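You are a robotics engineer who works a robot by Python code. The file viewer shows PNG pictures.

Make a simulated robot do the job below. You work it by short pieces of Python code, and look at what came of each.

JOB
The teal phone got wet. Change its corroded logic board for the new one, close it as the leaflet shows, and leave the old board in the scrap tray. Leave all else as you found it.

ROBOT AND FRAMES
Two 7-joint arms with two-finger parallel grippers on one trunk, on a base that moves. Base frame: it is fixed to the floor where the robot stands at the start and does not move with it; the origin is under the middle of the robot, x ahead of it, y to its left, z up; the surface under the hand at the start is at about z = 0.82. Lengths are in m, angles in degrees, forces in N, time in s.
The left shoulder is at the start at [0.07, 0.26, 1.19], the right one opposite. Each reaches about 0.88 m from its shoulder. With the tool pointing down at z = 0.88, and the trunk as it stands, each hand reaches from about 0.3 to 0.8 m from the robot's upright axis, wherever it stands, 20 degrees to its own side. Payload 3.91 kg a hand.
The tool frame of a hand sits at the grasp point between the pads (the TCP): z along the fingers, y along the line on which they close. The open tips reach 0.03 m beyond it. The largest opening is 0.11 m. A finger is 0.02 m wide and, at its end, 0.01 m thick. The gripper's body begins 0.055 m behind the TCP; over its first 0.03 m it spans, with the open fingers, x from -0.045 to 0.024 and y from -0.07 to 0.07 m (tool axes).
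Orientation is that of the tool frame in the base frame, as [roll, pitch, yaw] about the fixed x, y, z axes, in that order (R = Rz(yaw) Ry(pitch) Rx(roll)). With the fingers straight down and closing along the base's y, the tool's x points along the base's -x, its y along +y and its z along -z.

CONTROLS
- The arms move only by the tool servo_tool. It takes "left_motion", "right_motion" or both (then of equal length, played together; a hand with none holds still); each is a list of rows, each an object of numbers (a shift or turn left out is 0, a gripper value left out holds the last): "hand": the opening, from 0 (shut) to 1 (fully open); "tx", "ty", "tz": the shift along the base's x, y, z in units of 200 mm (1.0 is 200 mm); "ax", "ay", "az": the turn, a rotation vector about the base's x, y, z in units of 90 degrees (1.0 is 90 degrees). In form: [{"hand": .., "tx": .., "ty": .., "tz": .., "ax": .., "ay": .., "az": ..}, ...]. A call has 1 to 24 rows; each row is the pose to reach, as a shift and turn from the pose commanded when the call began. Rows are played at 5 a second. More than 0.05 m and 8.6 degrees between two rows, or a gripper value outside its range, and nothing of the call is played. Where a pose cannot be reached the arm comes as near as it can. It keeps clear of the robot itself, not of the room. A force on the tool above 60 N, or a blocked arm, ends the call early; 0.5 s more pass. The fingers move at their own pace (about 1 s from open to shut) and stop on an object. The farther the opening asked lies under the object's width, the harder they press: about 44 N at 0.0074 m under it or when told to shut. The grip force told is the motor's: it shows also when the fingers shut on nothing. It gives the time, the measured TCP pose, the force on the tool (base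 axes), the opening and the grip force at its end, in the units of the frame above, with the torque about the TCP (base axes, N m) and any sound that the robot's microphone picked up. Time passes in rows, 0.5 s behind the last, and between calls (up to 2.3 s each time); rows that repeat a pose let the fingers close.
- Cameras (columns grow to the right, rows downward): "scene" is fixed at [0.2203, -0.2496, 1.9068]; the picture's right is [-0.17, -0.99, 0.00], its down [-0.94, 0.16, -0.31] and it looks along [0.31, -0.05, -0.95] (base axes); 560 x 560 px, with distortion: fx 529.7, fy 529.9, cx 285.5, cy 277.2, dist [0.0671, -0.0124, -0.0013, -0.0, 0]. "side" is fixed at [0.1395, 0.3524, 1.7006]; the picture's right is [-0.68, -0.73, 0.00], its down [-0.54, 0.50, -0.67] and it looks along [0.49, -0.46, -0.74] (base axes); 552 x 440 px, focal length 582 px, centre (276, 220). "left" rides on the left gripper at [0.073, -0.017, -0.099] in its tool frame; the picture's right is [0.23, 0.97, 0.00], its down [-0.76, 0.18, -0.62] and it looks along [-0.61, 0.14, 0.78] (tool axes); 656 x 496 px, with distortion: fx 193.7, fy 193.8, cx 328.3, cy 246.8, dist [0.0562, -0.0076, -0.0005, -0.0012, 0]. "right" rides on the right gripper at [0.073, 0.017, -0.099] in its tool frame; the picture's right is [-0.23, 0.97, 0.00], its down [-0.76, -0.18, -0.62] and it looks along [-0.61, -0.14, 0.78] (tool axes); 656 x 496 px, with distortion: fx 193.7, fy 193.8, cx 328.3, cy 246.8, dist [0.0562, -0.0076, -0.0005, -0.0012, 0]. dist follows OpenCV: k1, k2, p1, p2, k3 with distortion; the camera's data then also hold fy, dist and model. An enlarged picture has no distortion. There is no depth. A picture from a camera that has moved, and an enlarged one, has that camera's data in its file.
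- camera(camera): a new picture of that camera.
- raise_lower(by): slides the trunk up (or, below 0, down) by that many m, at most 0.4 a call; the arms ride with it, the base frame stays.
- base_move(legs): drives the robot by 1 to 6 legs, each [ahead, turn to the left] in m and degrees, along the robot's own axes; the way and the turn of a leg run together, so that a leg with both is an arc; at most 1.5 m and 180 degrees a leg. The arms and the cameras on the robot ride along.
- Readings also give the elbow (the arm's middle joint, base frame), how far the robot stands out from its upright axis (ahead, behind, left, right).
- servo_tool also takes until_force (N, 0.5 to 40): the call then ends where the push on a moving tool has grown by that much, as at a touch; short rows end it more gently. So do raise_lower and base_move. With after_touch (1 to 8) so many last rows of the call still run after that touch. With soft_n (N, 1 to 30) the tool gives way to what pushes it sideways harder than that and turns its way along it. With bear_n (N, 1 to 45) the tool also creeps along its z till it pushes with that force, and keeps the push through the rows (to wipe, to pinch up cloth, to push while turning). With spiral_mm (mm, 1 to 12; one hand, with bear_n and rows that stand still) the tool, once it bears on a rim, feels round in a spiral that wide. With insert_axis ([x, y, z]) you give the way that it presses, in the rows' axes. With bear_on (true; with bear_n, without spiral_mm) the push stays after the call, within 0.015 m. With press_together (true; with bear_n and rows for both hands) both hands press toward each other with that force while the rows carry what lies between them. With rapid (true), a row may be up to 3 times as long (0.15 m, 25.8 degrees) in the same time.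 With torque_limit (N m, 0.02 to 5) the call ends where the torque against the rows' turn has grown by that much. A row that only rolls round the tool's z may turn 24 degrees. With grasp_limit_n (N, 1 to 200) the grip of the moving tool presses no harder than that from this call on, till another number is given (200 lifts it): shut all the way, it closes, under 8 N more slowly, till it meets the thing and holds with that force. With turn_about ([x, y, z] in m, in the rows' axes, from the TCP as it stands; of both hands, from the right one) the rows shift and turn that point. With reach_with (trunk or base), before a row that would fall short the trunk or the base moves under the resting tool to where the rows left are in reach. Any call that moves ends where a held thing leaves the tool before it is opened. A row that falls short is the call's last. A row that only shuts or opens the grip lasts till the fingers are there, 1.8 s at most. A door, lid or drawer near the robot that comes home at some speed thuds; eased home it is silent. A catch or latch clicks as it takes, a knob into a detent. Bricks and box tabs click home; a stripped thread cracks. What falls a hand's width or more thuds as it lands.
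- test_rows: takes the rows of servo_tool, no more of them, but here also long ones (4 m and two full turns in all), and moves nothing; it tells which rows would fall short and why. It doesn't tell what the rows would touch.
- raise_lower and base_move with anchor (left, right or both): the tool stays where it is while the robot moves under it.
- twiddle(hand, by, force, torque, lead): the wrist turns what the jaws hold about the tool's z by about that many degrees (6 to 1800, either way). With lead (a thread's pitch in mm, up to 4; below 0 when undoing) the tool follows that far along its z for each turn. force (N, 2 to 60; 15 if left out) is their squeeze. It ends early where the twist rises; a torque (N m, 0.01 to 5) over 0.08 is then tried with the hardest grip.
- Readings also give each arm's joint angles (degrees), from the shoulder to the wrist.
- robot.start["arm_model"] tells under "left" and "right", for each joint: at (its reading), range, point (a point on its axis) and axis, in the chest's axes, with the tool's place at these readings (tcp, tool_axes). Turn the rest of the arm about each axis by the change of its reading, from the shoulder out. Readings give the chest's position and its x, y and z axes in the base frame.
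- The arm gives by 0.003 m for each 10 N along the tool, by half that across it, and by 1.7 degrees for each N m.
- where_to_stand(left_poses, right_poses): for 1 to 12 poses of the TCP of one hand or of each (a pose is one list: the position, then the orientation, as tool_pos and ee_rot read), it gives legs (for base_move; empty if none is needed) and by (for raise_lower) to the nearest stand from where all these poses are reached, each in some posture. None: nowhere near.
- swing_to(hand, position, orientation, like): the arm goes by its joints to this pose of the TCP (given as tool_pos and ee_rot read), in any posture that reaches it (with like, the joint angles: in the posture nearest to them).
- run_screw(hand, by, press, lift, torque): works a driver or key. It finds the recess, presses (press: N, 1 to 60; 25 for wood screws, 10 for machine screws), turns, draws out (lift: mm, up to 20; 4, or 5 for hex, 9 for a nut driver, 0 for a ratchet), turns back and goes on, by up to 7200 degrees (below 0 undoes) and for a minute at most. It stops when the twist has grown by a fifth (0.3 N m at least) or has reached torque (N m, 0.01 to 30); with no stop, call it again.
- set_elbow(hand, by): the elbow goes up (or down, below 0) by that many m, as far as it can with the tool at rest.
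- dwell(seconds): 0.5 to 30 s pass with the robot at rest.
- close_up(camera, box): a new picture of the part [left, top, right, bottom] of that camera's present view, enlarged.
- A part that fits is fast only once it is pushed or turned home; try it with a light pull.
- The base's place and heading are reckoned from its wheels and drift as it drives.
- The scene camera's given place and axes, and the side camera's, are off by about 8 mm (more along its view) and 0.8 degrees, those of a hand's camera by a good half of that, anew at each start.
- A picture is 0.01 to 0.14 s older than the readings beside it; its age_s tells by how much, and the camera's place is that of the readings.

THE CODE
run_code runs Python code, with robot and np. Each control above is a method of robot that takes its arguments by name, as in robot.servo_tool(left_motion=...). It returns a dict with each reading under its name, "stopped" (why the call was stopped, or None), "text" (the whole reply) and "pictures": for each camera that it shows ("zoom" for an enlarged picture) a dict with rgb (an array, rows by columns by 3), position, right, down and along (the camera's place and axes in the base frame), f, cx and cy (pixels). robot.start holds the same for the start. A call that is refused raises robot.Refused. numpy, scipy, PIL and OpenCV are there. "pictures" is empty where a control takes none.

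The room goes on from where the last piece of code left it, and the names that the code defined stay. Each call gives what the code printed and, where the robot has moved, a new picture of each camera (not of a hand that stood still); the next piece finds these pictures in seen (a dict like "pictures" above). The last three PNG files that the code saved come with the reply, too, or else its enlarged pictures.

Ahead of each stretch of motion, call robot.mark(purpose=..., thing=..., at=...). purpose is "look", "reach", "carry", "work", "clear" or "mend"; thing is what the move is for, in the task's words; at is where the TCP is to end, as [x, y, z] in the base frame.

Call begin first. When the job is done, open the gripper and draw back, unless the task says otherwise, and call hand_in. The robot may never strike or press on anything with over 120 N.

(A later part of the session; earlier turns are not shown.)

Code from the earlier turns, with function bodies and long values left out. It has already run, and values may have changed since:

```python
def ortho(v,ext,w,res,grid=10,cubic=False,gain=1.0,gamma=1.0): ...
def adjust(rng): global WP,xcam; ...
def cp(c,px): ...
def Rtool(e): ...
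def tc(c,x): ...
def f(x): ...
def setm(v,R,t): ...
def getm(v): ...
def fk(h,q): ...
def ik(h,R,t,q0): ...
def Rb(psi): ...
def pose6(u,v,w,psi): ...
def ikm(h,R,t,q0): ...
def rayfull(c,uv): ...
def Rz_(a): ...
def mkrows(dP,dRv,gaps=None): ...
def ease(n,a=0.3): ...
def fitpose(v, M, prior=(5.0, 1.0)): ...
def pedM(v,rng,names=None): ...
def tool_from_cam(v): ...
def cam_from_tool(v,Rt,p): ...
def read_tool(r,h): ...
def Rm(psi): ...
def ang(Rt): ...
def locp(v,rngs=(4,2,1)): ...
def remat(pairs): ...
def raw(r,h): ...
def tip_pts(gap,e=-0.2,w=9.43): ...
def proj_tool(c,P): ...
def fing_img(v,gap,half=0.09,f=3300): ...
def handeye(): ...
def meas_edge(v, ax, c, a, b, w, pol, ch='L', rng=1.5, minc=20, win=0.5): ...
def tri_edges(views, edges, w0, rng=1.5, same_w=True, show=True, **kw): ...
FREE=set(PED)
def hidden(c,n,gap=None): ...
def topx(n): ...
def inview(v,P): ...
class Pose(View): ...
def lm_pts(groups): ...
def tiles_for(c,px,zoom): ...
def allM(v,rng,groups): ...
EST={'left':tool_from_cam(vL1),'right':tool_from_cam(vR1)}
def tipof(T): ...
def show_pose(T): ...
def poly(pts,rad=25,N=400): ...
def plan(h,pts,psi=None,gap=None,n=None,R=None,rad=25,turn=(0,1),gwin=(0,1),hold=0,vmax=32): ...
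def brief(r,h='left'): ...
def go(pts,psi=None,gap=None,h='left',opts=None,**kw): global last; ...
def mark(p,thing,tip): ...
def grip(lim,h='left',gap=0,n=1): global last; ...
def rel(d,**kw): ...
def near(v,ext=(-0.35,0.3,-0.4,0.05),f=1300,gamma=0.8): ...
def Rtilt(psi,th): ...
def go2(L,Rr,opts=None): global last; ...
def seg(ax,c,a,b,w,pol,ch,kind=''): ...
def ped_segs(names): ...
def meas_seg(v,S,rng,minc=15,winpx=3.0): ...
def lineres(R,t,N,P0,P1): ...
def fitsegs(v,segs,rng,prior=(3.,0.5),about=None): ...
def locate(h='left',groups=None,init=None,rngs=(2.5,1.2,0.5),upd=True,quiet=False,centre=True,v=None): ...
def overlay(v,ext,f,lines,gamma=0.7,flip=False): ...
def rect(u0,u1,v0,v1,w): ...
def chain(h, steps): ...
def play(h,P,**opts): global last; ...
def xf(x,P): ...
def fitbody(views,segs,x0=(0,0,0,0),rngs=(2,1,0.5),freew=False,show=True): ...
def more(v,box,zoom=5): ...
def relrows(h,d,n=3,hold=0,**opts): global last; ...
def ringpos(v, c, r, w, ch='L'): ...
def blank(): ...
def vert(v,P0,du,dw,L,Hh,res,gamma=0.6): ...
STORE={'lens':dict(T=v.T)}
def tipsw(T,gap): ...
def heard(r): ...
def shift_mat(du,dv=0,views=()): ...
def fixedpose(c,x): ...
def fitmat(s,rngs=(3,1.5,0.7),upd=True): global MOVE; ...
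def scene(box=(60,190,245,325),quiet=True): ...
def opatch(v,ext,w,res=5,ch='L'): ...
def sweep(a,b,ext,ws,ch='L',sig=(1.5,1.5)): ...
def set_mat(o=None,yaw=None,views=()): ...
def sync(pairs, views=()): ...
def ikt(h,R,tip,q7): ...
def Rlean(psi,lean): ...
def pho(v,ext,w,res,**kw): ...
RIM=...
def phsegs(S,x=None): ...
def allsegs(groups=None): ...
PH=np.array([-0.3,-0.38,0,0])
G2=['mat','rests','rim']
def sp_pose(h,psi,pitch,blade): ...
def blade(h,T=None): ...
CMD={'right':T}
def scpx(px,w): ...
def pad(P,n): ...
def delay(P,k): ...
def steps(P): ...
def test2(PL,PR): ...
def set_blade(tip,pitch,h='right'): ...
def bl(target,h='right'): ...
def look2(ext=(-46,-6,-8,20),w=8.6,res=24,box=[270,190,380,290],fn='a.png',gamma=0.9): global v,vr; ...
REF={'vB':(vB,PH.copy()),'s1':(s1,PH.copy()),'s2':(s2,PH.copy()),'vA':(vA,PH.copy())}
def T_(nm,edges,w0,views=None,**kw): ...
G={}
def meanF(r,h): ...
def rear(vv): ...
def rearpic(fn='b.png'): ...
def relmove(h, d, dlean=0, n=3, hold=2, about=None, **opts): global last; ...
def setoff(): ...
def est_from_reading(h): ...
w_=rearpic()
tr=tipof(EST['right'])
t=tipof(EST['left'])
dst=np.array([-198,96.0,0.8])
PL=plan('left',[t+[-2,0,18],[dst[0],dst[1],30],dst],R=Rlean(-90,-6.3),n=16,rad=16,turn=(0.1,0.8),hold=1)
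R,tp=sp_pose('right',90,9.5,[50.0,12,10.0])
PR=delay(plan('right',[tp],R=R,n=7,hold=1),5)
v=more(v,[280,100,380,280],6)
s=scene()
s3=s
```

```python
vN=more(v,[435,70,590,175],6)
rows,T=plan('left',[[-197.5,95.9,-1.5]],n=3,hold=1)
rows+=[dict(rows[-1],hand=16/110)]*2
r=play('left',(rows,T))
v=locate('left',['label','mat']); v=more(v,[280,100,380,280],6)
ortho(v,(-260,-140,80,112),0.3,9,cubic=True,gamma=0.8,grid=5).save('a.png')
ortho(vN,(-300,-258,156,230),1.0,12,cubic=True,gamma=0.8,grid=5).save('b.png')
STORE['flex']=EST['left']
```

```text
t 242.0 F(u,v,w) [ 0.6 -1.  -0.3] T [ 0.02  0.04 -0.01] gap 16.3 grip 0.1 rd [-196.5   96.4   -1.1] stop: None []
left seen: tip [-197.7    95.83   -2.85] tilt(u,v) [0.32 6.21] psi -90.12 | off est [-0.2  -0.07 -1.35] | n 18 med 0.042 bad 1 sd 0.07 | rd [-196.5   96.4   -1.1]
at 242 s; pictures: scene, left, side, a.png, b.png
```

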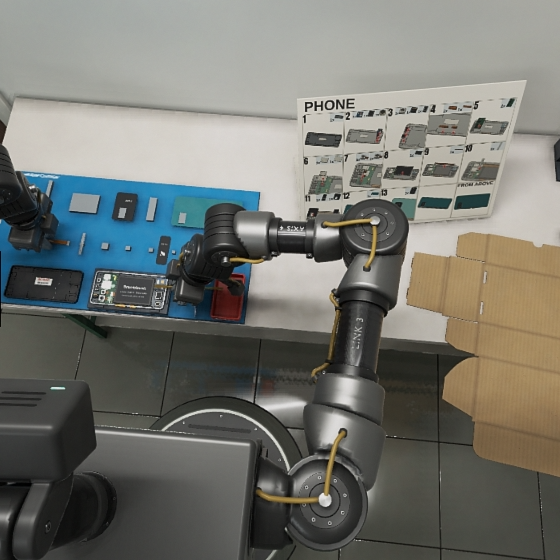

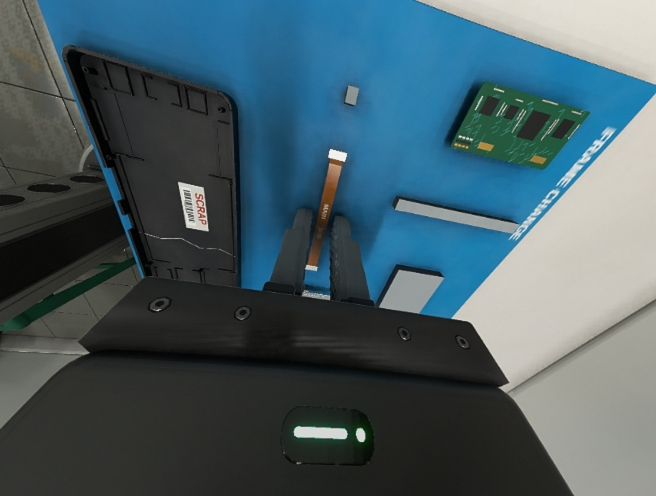

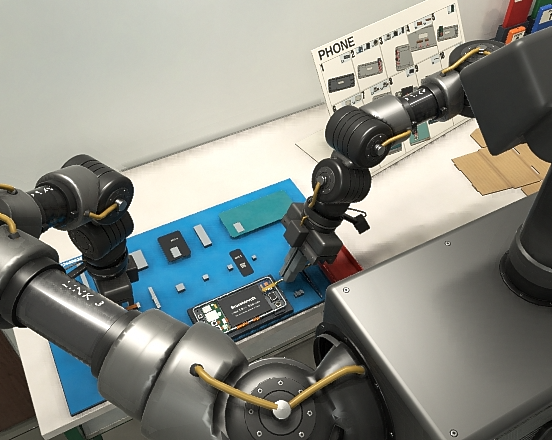

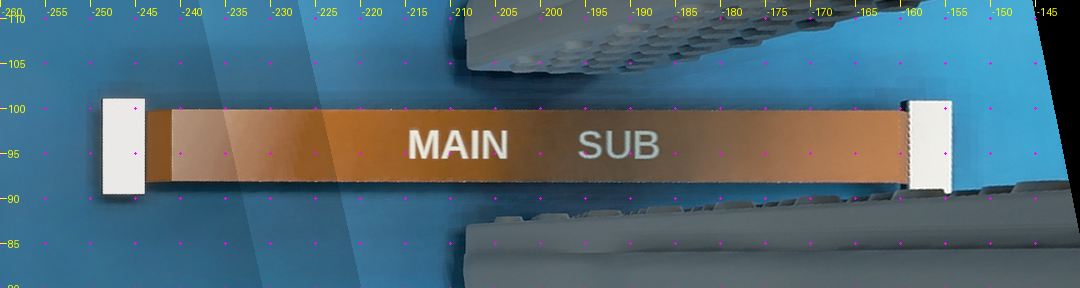

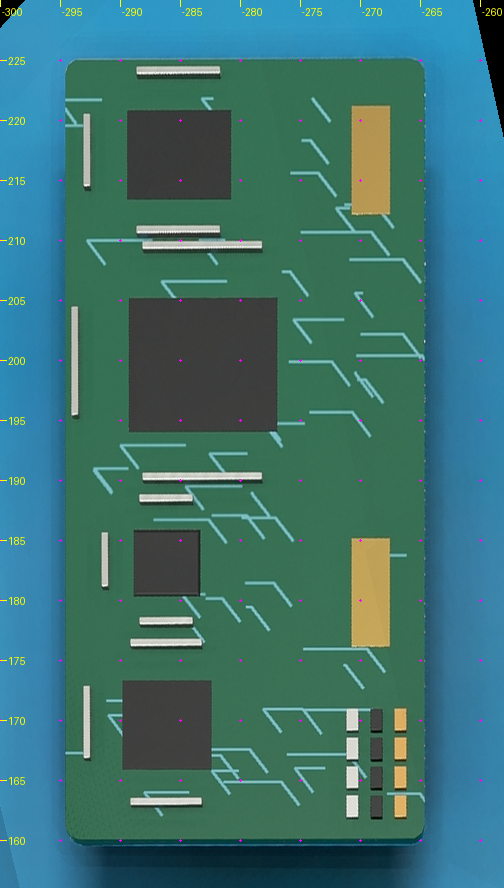

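```python
t=tipof(EST['left'])
dst=np.array([10,-0.35,13.0])
PL=plan('left',[t+[0,0,30],[10,-0.35,30],dst],psi=-90,gap=67,n=15,rad=14,turn=(0.1,0.8),gwin=(0.15,0.7),hold=2)
R,tp=sp_pose('right',90,9.5,[49.0,12,7.7])
PR=delay(plan('right',[tp],R=R,n=3,hold=1),12)
test2(PL,PR)
mark('reach','battery',dst)
r=go2(PL,PR)
look2(ext=(36,80,-6,26),w=8.9,res=22,box=[280,200,400,290]); x=fitbody([v],RIM,PH); PH[:]=x
v=more(v,[250,100,400,290],6); vD=v; REF['vD']=(vD,PH.copy()); REF['s3']=(s3,PH.copy())
G['bat']=T_('bat',[(0,-29.6,-5,15,1,'L'),(1,29.5,-20,0,-1,'L'),(1,-30.3,-20,0,1,'L')],8.9,views=[s3,vD],rng=0.8,minc=6)
ortho(vD,(-45,60,-36,36),8.9,9,cubic=True,gamma=0.6,grid=5).save('b.png')
```

```text
(17, np.float64(24.9), np.float64(0.85)) (16, np.float64(1.3), np.float64(0.15)) every row is in reach
t 245.6 F(u,v,w) [-0.8  0.3  0. ] T [0.   0.   0.01] gap 67.0 grip 0.0 rd [ 9.9 -0.8 14.7] stop: None []
t 245.6 F(u,v,w) [-0.6  1.3  3. ] T [ 0.05  0.1  -0.07] gap 2.8 grip 44.4 rd [97.  10.8 16.5] stop: None []
left seen: tip [ 8.72 -0.37 14.7 ] tilt(u,v) [-0.15  0.25] psi -90.05 | off est [-1.28 -0.02  1.7 ] | n 48 med 0.033 bad 2 sd 0.04 | rd [ 9.9 -0.8 14.7]
right seen: tip [96.77 12.44 17.1 ] tilt(u,v) [ 0.26 26.93] psi 90.10 | off est [-0.81  0.19  1.25] | n 52 med 0.051 bad 2 sd 0.04 | rd [97.  10.8 16.5]
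blade [48.15 12.26  9.15] in plane [48.38 12.31]
body [-0.59 -0.28  0.15  0.  ] sd [0.03 0.03 0.03 0.  ] n 25 res [(0, 16, 0.23), (0, 17, 0.16), (0, 26, 0.29), (0, 27, 0.26), (0, 28, 0.23)]
bat c [-29.4   29.15 -29.92] w 8.34 res [] n [2 1 1]
at 246 s; pictures: scene, left, side, a.png, b.png
```

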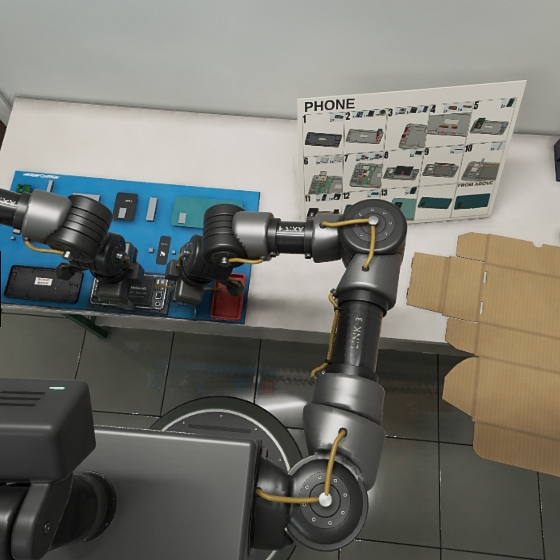

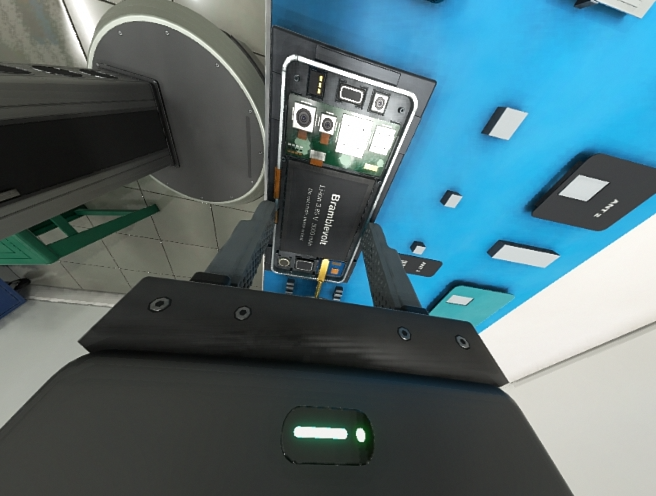

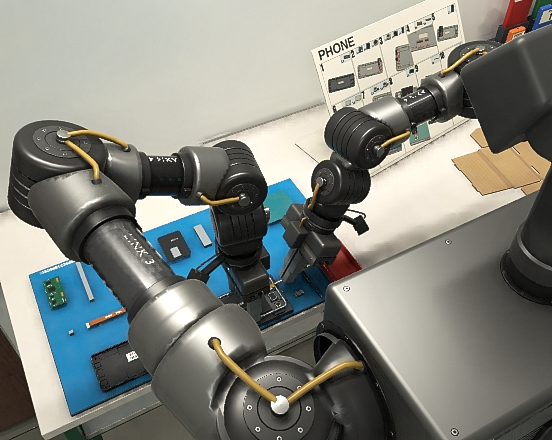

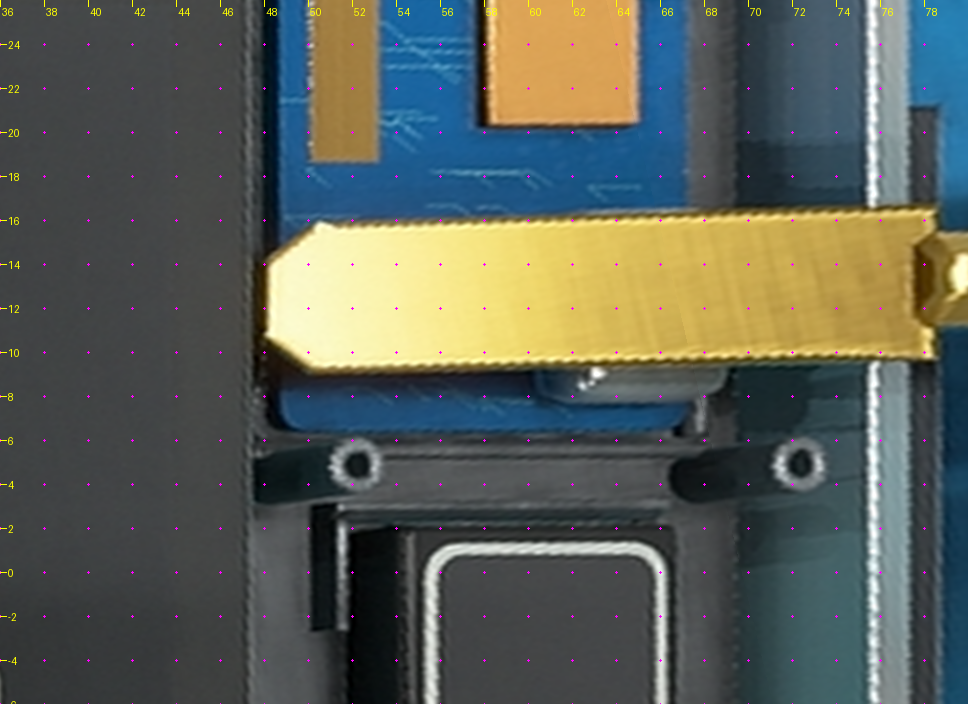

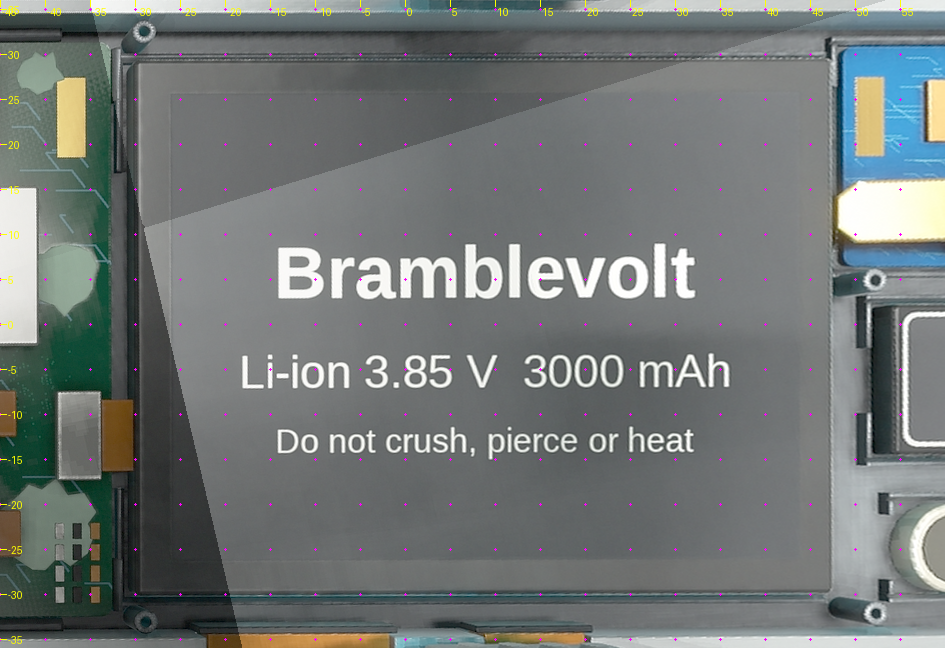

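```python
R,tp=sp_pose('right',90,14.3,[48.5,12,6.9])
PR=plan('right',[tp+[0,0,1.2]],R=R,n=4,hold=3)   # the commanded pose lies 1.2 mm lower than the seen one
t=tipof(EST['left'])
PL=plan('left',[[9.5,-0.3,8.0]],psi=-90,n=4,hold=2)
mark('work','battery, with the pry tool',tp)
r=go2(PL,PR); CMD['left']=PL[1]; print(meanF(r,'right'),meanF(r,'left'))
EST['left']=(EST['left'][0],EST['left'][1]+[0,0,3.1]); EST['right']=(EST['right'][0],EST['right'][1]-[0,0,1.2])
look2(ext=(36,80,-6,26),w=8.9,res=22,box=[280,200,400,290]); w_=rearpic()
```

```text
t 247.2 F(u,v,w) [-1.2 -0.9  8.7] T [-0.11  0.08 -0.04] gap 66.9 grip 0.0 rd [11.3  0.1 10.8] stop: None []
t 247.2 F(u,v,w) [ 1.3 -0.2  0.3] T [0.02 0.01 0.02] gap 2.8 grip 44.2 rd [97.6 11.7 19.5] stop: None []
[-0.33 -0.2  -0.41] [-1.02 -0.22  8.82]
left seen: tip [10.02 -0.16 11.03] tilt(u,v) [ 0.04 -0.08] psi -90.08 | off est [ 0.52  0.14 -0.07] | n 47 med 0.033 bad 3 sd 0.04 | rd [11.3  0.1 10.8]
right seen: tip [96.9  11.37 19.75] tilt(u,v) [-0.27 21.82] psi 89.73 | off est [ 0.67 -0.88  0.66] | n 49 med 0.043 bad 3 sd 0.03 | rd [97.6 11.7 19.5]
blade [49.18 11.15  7.51] in plane [47.93 10.9 ]
at 247 s; pictures: scene, right, left, side, a.png, b.png
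```

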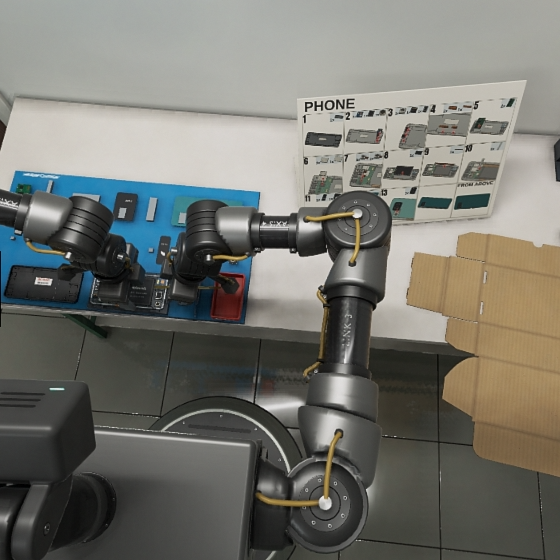

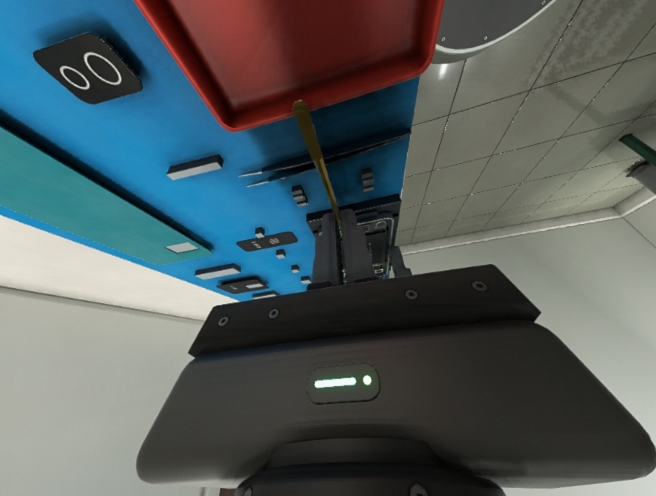

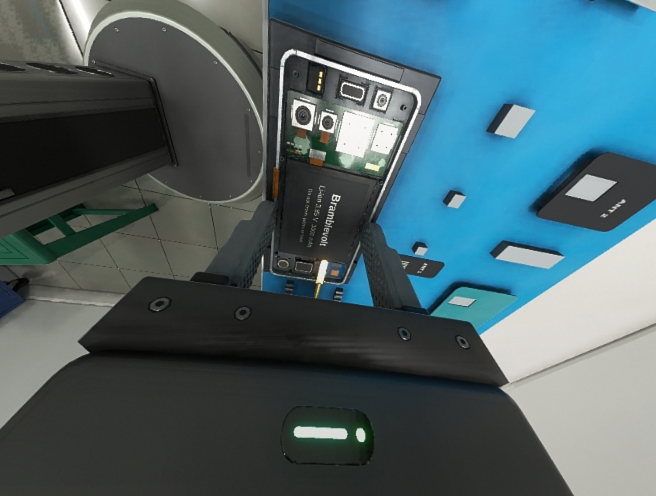

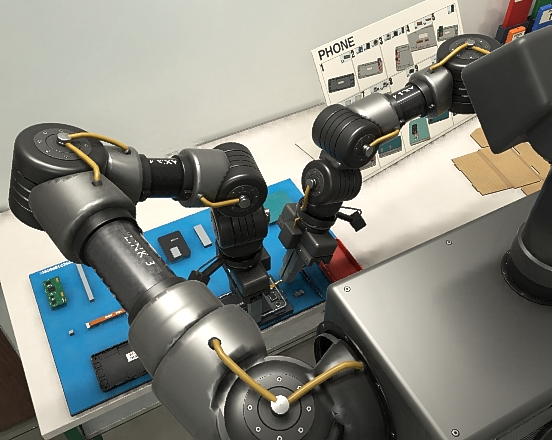

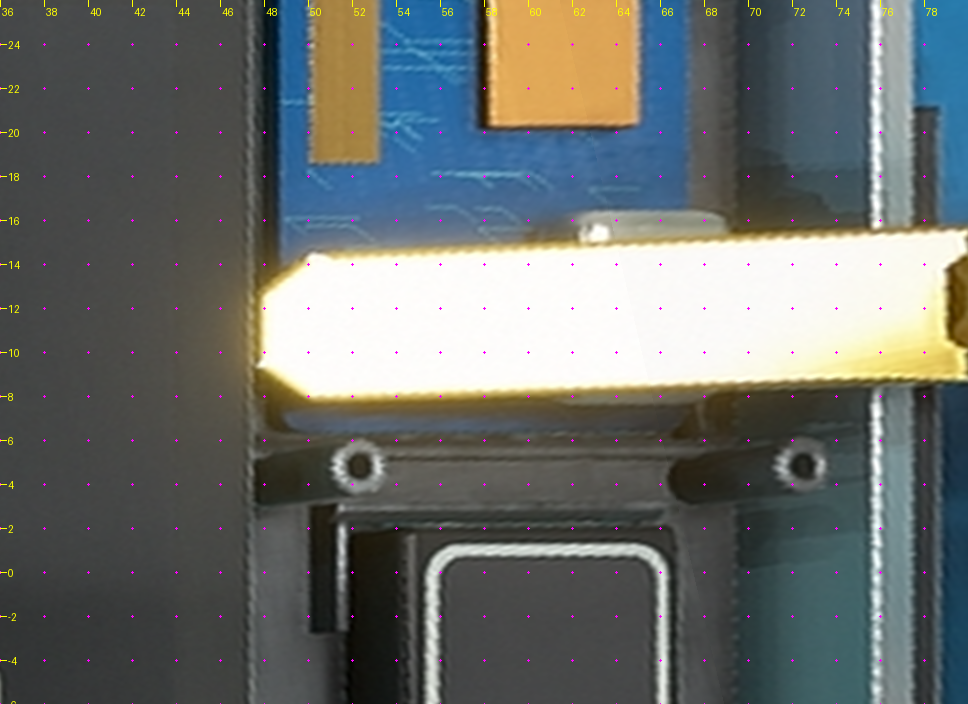

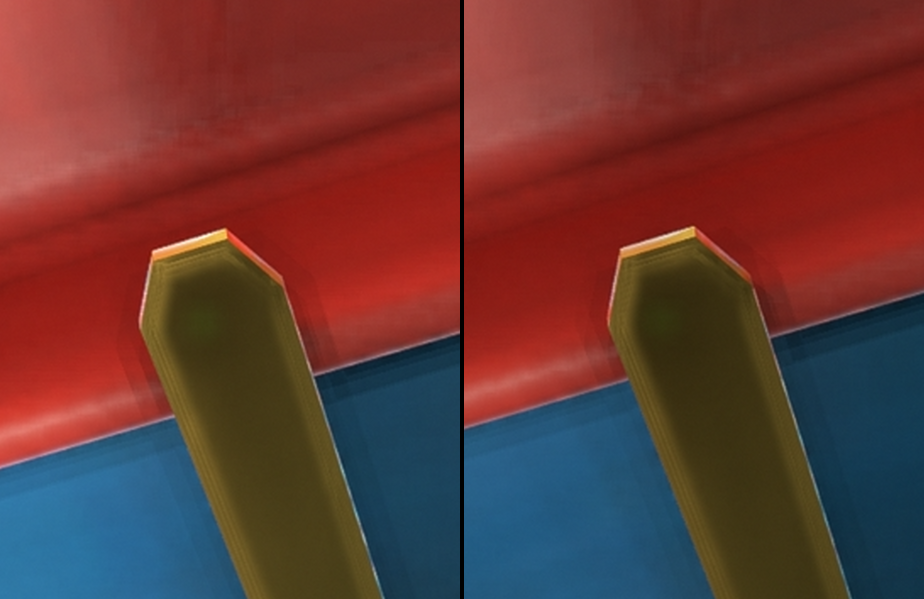

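```python
setoff(); tr=tipof(EST['right'])
P=chain('right',[dict(pts=[tr+[-1.5,0.6,-0.9]],n=2),dict(pts=[tr+[-7.8,0.6,-1.3]],n=3,hold=3)])
r=play('right',P); print(meanF(r,'right'))
est_from_reading('right')
look2(ext=(36,80,-6,26),w=8.9,res=22,box=[280,200,400,290]); w_=rearpic()
```

```text
t 248.8 F(u,v,w) [12.7 -2.   4.7] T [-0.03 -0.28  0.05] gap 2.8 grip 43.9 rd [94.7 12.7 18. ] stop: None []
[11.78 -0.96  4.22]
left seen: tip [10.21 -0.15 11.05] tilt(u,v) [0.03 0.02] psi -90.09 | off est [0.19 0.01 0.02] | n 47 med 0.036 bad 1 sd 0.04 | rd [11.4  0.1 10.8]
right seen: tip [95.07 12.61 19.16] tilt(u,v) [-0.29 21.03] psi 89.71 | off est [0.99 0.21 0.82] | n 47 med 0.049 bad 3 sd 0.04 | rd [94.7 12.7 18. ]
blade [47.52 12.39  6.26] in plane [45.22 11.88]
at 249 s; pictures: scene, side, a.png, b.png
```

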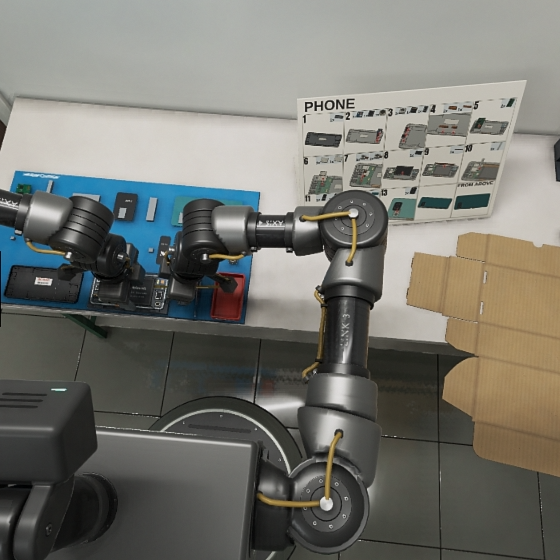

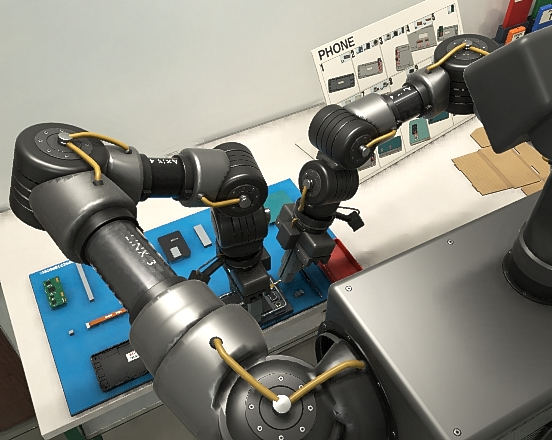

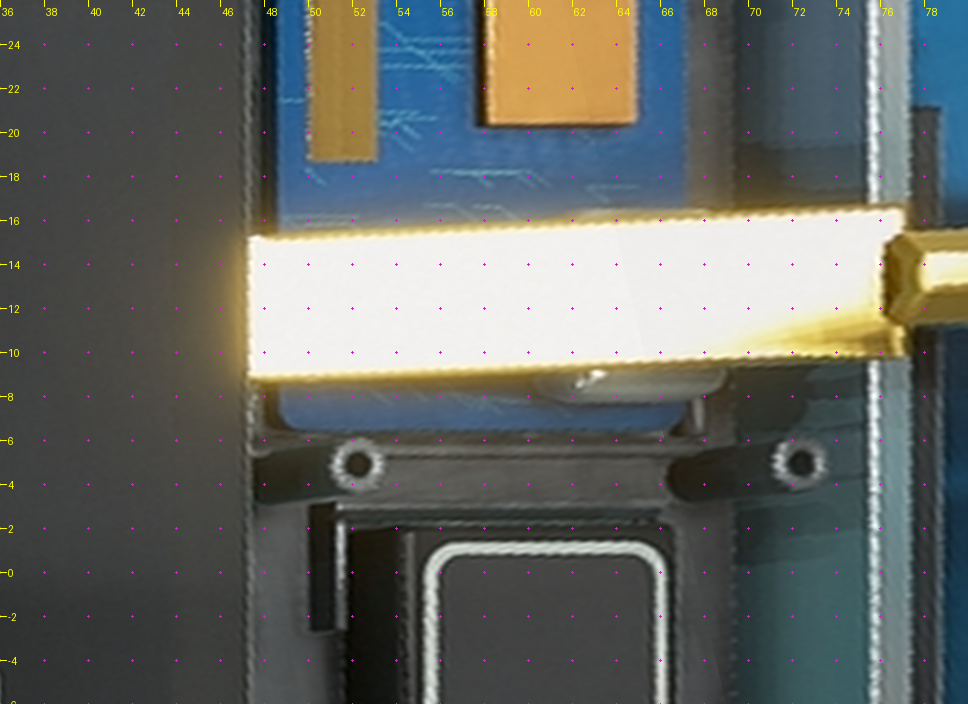

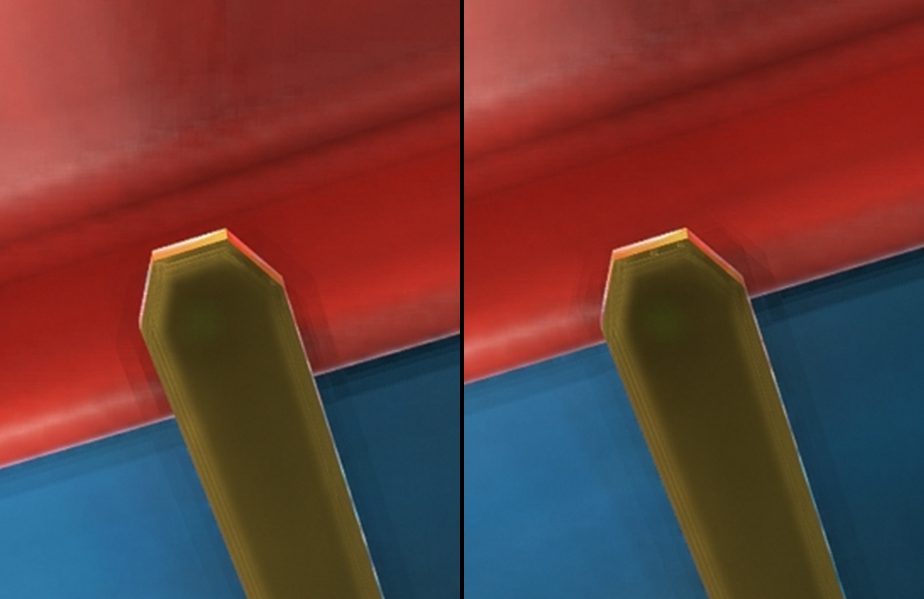

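```python
setoff()
r=relmove('right',[0,0,-1.4],dlean=2.2,n=5,hold=2)
look2(ext=(-45,80,-36,36),w=8.9,res=8,box=[250,130,400,290],gamma=0.7); w_=rearpic()
```

```text
t 250.3 F(u,v,w) [12.7  0.   4.7] T [ 0.02 -0.33 -0.02] gap 2.8 grip 44.2 rd [96.  12.8 18.6] stop: None ['heard: pop']
meanF [12.94  0.12  6.07]
left seen: tip [10.42 -0.17 11.08] tilt(u,v) [0.02 0.01] psi -90.11 | off est [ 0.21 -0.02  0.02] | n 47 med 0.040 bad 1 sd 0.04 | rd [11.6  0.1 10.8]
right seen: tip [94.96 12.73 18.29] tilt(u,v) [ 0.08 23.17] psi 90.00 | off est [-1.43  0.1  -1.44] | n 50 med 0.049 bad 3 sd 0.04 | rd [96.  12.8 18.6]
blade [46.96 12.53  7.17] in plane [45.45 12.19]
at 250 s; pictures: scene, side, a.png, b.png
```

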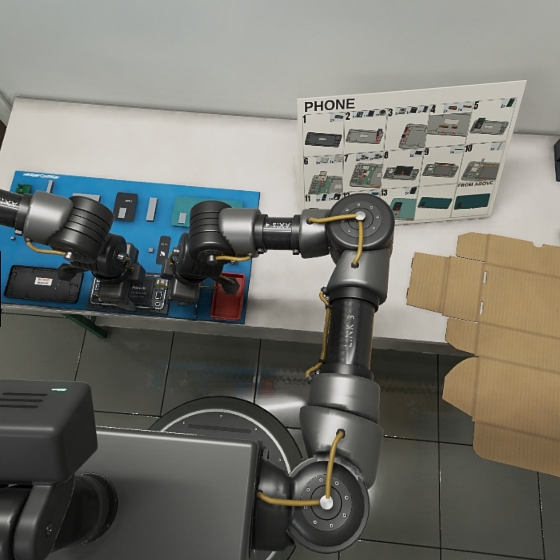

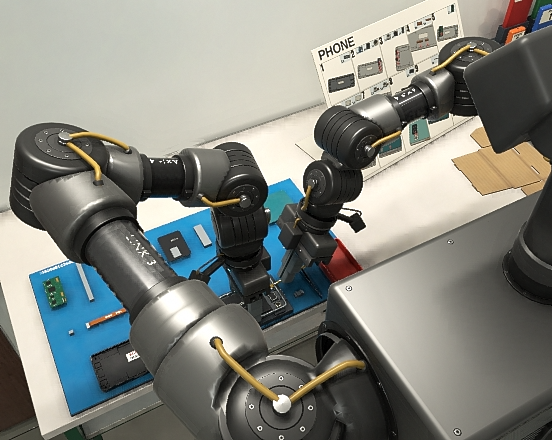

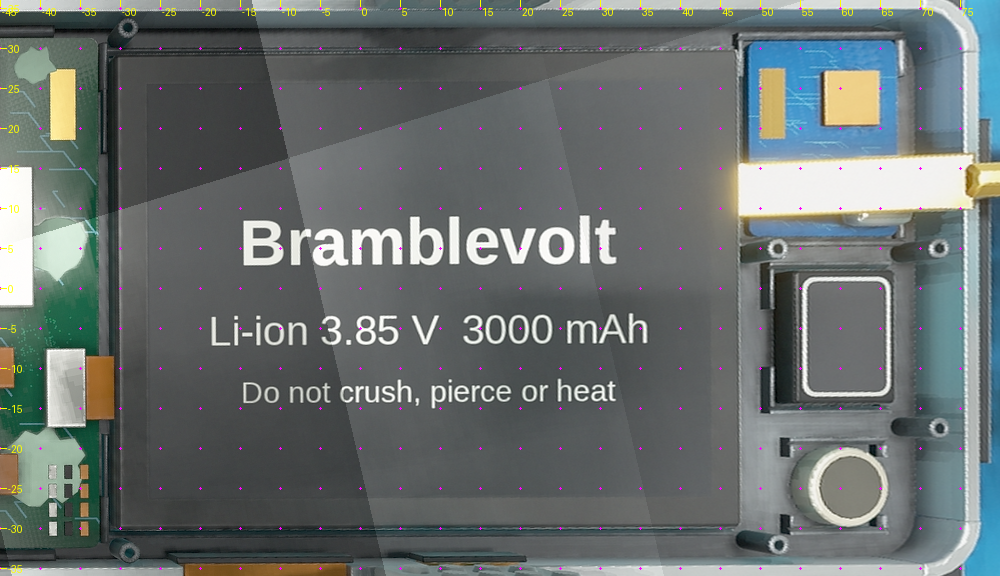

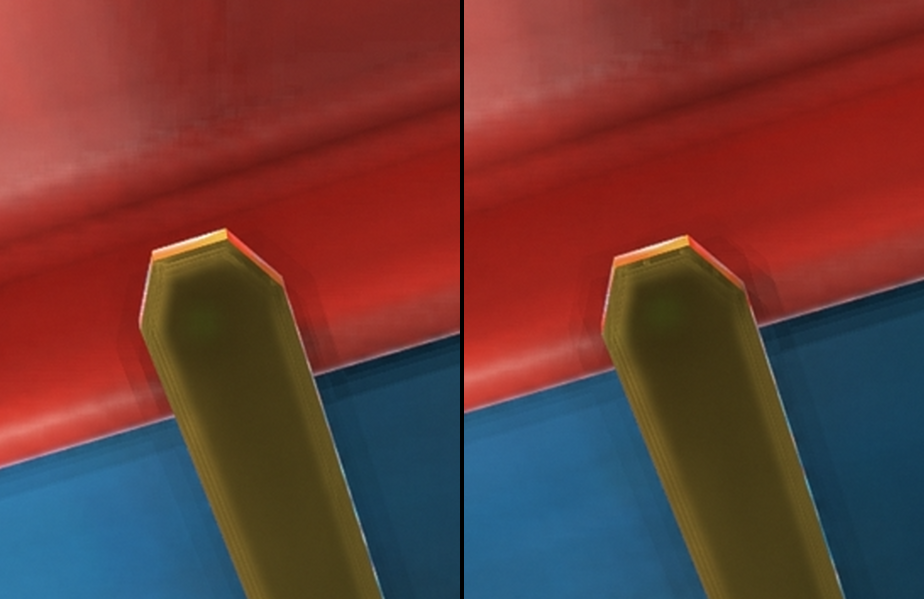

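```python
setoff(); tr=tipof(EST['right'])
P=chain('right',[dict(pts=[tr+[3.2,0,2.0]],n=2),dict(pts=[tr+[2.9,0,9.0]],n=5,hold=3)])
r=play('right',P); print(meanF(r,'right')); est_from_reading('right')
look2(ext=(-45,80,-36,36),w=8.9,res=8,box=[250,130,400,290],gamma=0.7); w_=rearpic()
```

```text
t 252.4 F(u,v,w) [ 5.3 -0.2  0.5] T [ 0.   -0.2   0.06] gap 2.8 grip 43.8 rd [95.  12.4 25.4] stop: None []
[ 5.35 -0.26  0.16]
left seen: tip [10.44 -0.18 11.05] tilt(u,v) [ 0.03 -0.12] psi -90.11 | off est [ 0.02 -0.01 -0.03] | n 47 med 0.038 bad 1 sd 0.04 | rd [11.7  0.1 10.8]
right seen: tip [94.63 12.22 25.74] tilt(u,v) [-0.03 23.49] psi 90.00 | off est [ 0.71 -0.12  0.67] | n 53 med 0.044 bad 3 sd 0.04 | rd [95.  12.4 25.4]
blade [46.58 11.95 14.89] in plane [52.16 13.17]
at 252 s; pictures: scene, right, side, a.png, b.png
```

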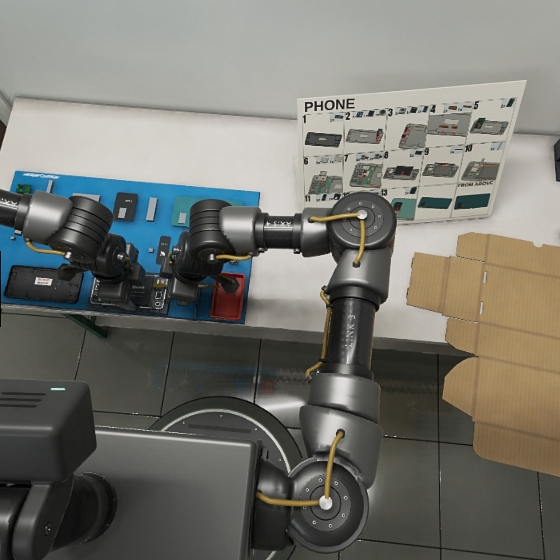

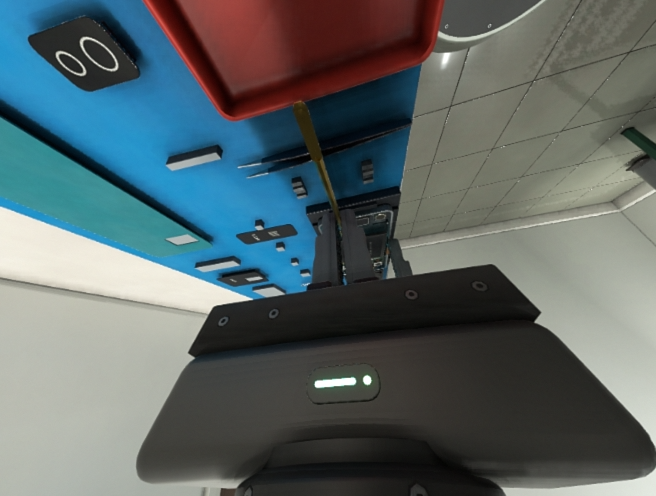

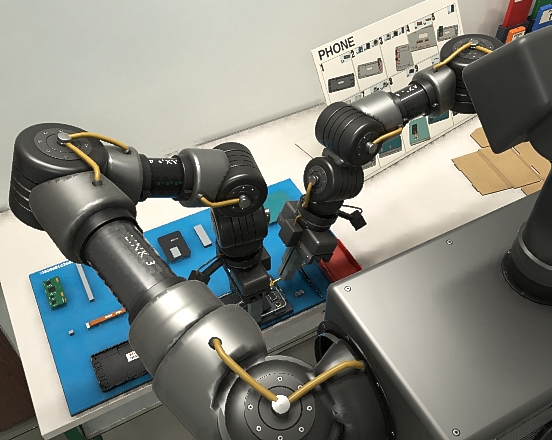

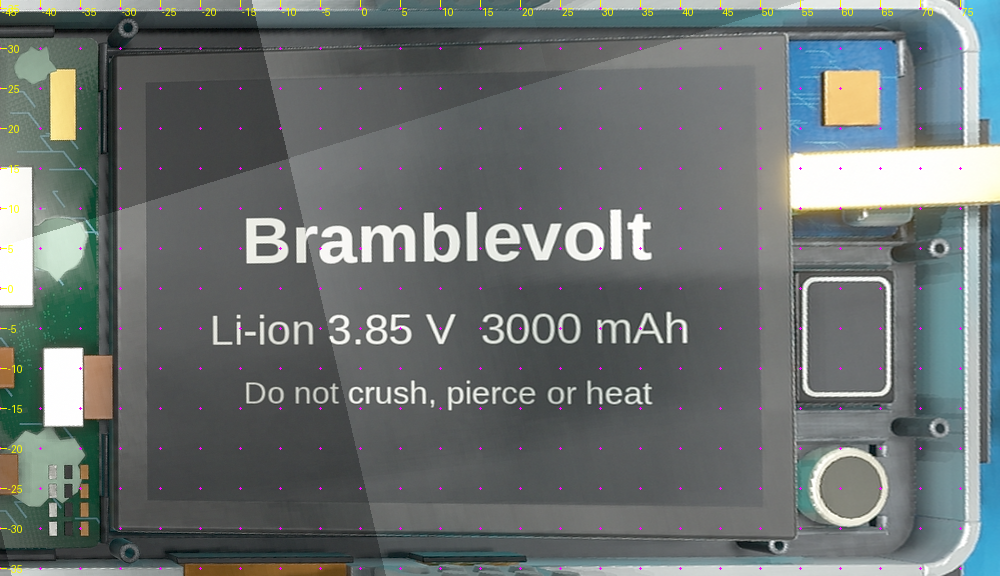

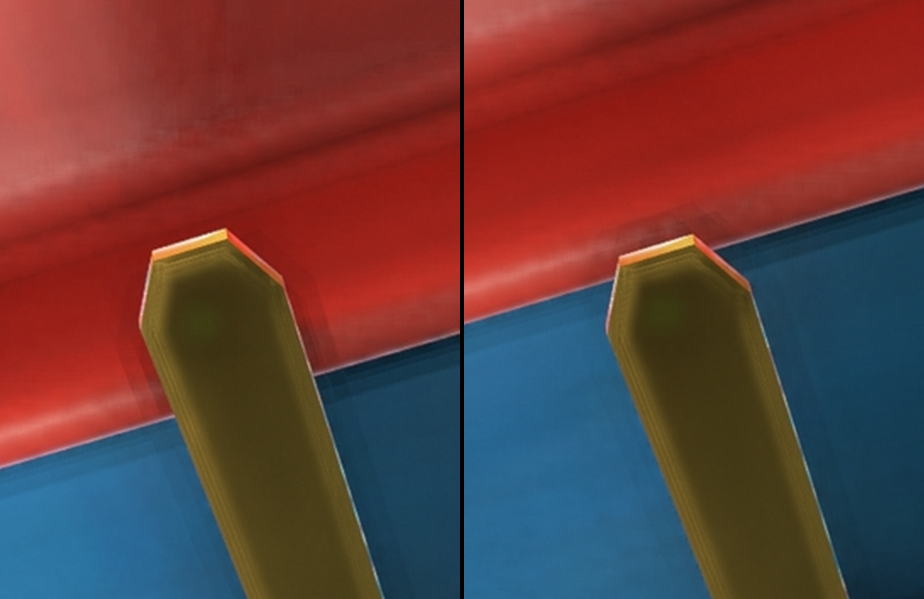

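```python
t=tipof(EST['left'])
mark('reach','battery',[t[0],-0.3,11.3])
rows,T=plan('left',[t+[0,0,3.3]],n=2,hold=1)
rows+=[dict(rows[-1],hand=45/110)]*3
r=play('left',(rows,T),grasp_limit_n=24); est_from_reading('left')
look2(ext=(-45,80,-36,36),w=8.9,res=8,box=[250,130,400,290],gamma=0.7)
```

```text
t 254.3 F(u,v,w) [-0.7 -0.5 -0.8] T [-0.02  0.01 -0.03] gap 59.1 grip 21.2 rd [12.2 -0.2 11.2] stop: None []
left seen: tip [11.16 -0.03 11.15] tilt(u,v) [-0.02  0.07] psi -90.06 | off est [ 0.11  0.47 -0.32] | n 44 med 0.039 bad 1 sd 0.04 | rd [12.2 -0.2 11.2]
right seen: tip [94.66 12.7  25.52] tilt(u,v) [-0.06 23.47] psi 89.98 | off est [ 0.02  0.48 -0.22] | n 52 med 0.042 bad 3 sd 0.04 | rd [95.  12.8 25.2]
blade [46.61 12.43 14.65] in plane [51.88 13.61]
at 254 s; pictures: scene, left, side, a.png
```

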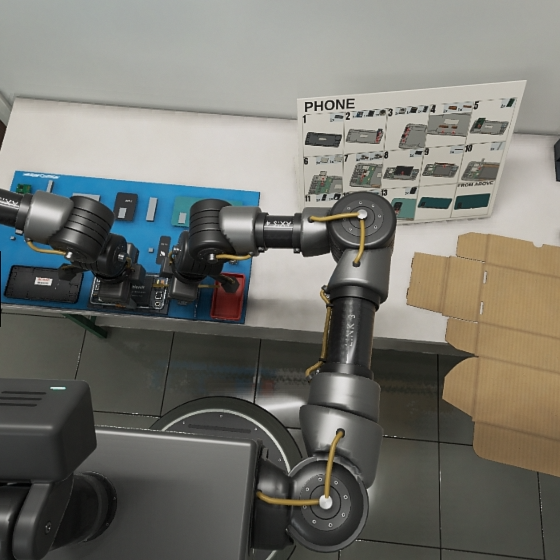

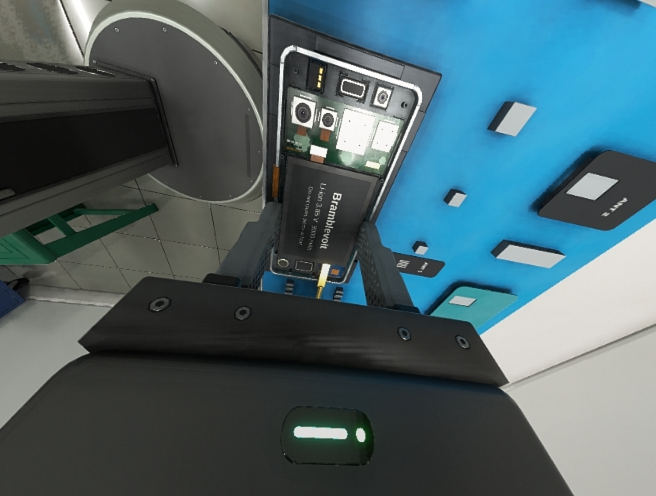

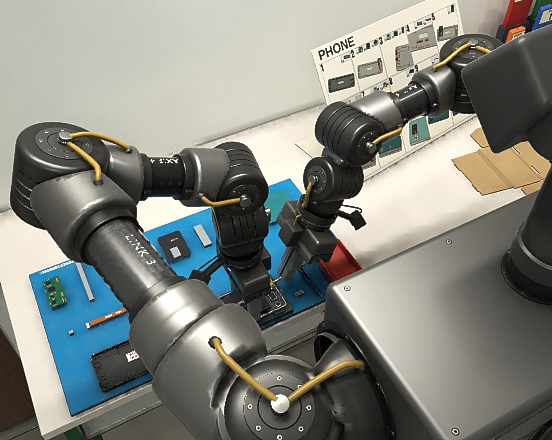

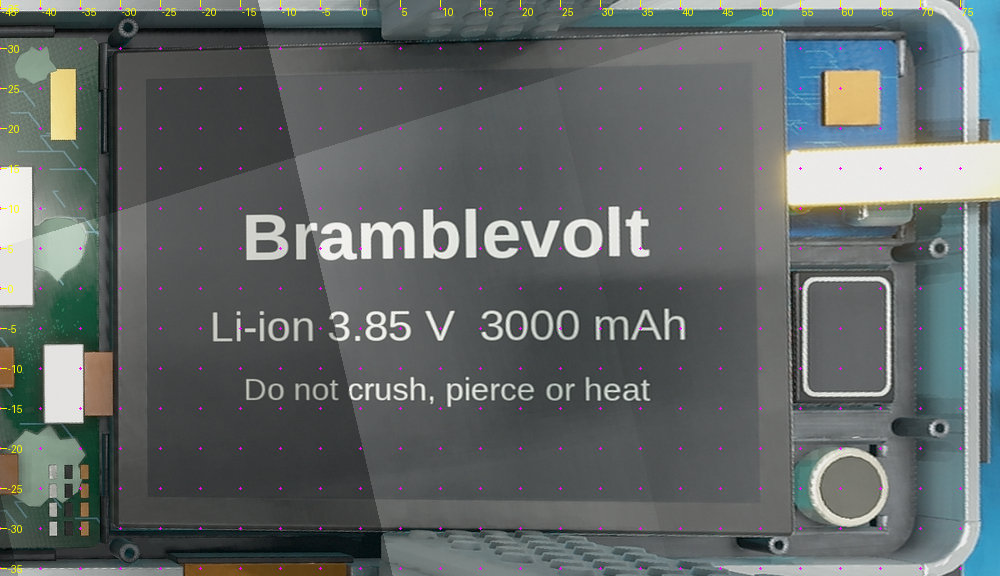

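```python
tr=tipof(EST['right']); t=tipof(EST['left'])
PR=plan('right',[tr+[10,0,1]],n=3)
PL=delay(plan('left',[t+[0.5,0,12]],n=5,hold=1),3)
mark('carry','battery',[-137,193,4])
r=go2(PL,PR); print(meanF(r,'left'))
look2(ext=(-45,80,-36,36),w=20.9,res=8,box=[250,130,400,290],gamma=0.7)
```

```text
t 256.3 F(u,v,w) [-0.5 -0.  -1.3] T [-0.03  0.02  0.  ] gap 59.1 grip 21.6 rd [10.7  0.6 22.6] stop: None []
t 256.3 F(u,v,w) [-0.5  0.3 -0.5] T [0.02 0.01 0.  ] gap 2.8 grip 44.8 rd [101.5  12.4  25.9] stop: None []
None
left seen: tip [10.81  0.31 22.07] tilt(u,v) [-0.03 -0.05] psi -90.05 | off est [-0.86  0.35 -1.08] | n 40 med 0.036 bad 1 sd 0.05 | rd [10.7  0.6 22.6]
right seen: tip [101.65  12.83  26.11] tilt(u,v) [-0.11 23.94] psi 89.94 | off est [-3.01  0.13 -0.41] | n 49 med 0.056 bad 3 sd 0.04 | rd [101.5  12.4  25.9]
blade [53.51 12.56 15.64] in plane [48.74 11.57]
at 256 s; pictures: scene, right, left, side, a.png
```

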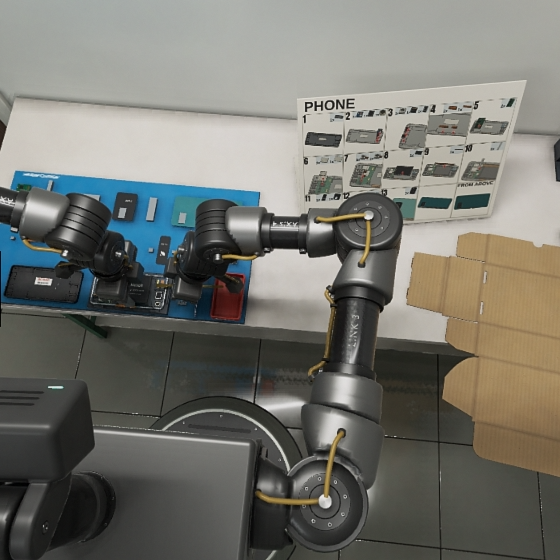

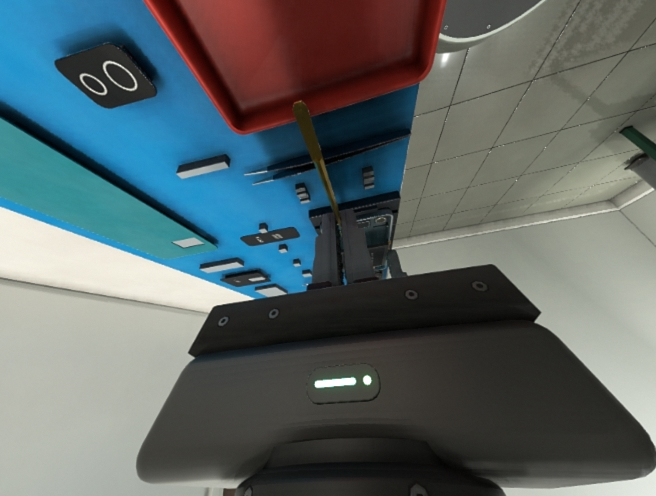

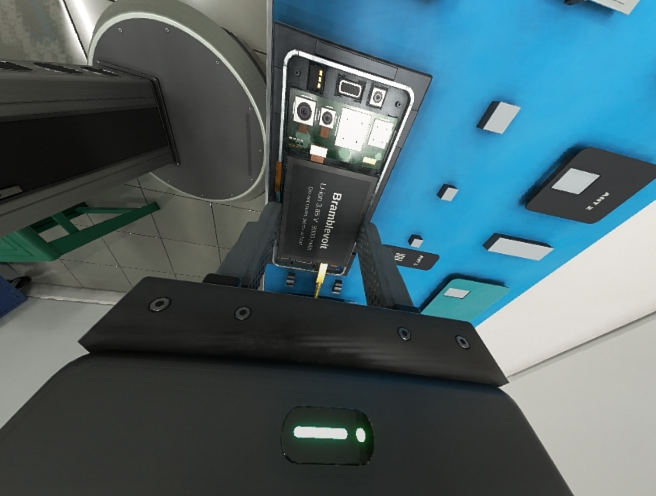

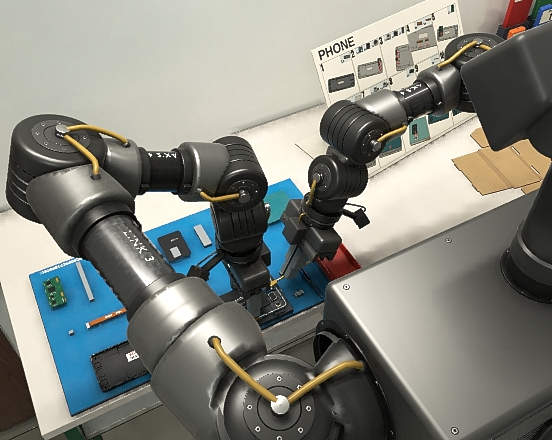

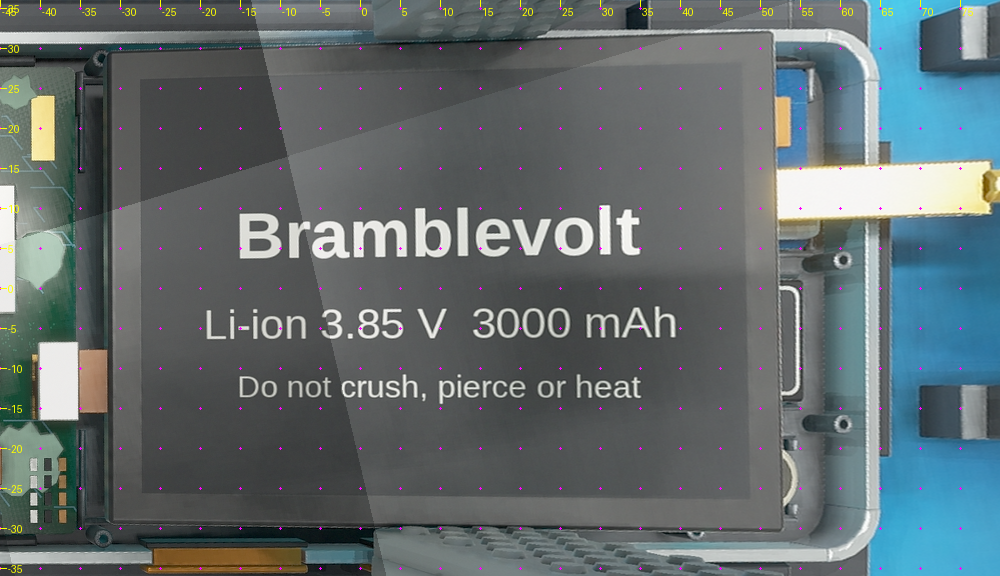

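```python
t=tipof(EST['left'])
dst=np.array([-136.8,193,4.2])
r=go([t+[-3,5,12],[dst[0],dst[1],30],dst],R=Rlean(-90,-5.5),n=17,rad=16,turn=(0.1,0.8),hold=1)
FREE.discard('bat')
v=locate('left',['label','mat']); v=more(v,[270,130,400,280],6)
ortho(v,(-195,-90,155,231),6.5,9,cubic=True,gamma=0.7,grid=5).save('a.png')
s=scene(); s4=s; REF['s4']=(s4,PH.copy()); ortho(s,(-78,80,-38,38),5,7,grid=10,cubic=True,gamma=0.6).save('b.png')
```

```text
t 260.1 F(u,v,w) [ 1.2 -0.1 -0.5] T [ 0.02 -0.01  0.  ] gap 59.1 grip 21.8 rd [-135.6  192.3    4.1] stop: None []
left seen: tip [-136.8  193.     4.2] tilt(u,v) [0.  5.5] psi -90.00 | off est [ 0. -0. -0.] | n 0 med 9.000 bad 1 sd 0.00 | rd [-135.6  192.3    4.1]
at 260 s; pictures: scene, left, side, a.png, b.png
```

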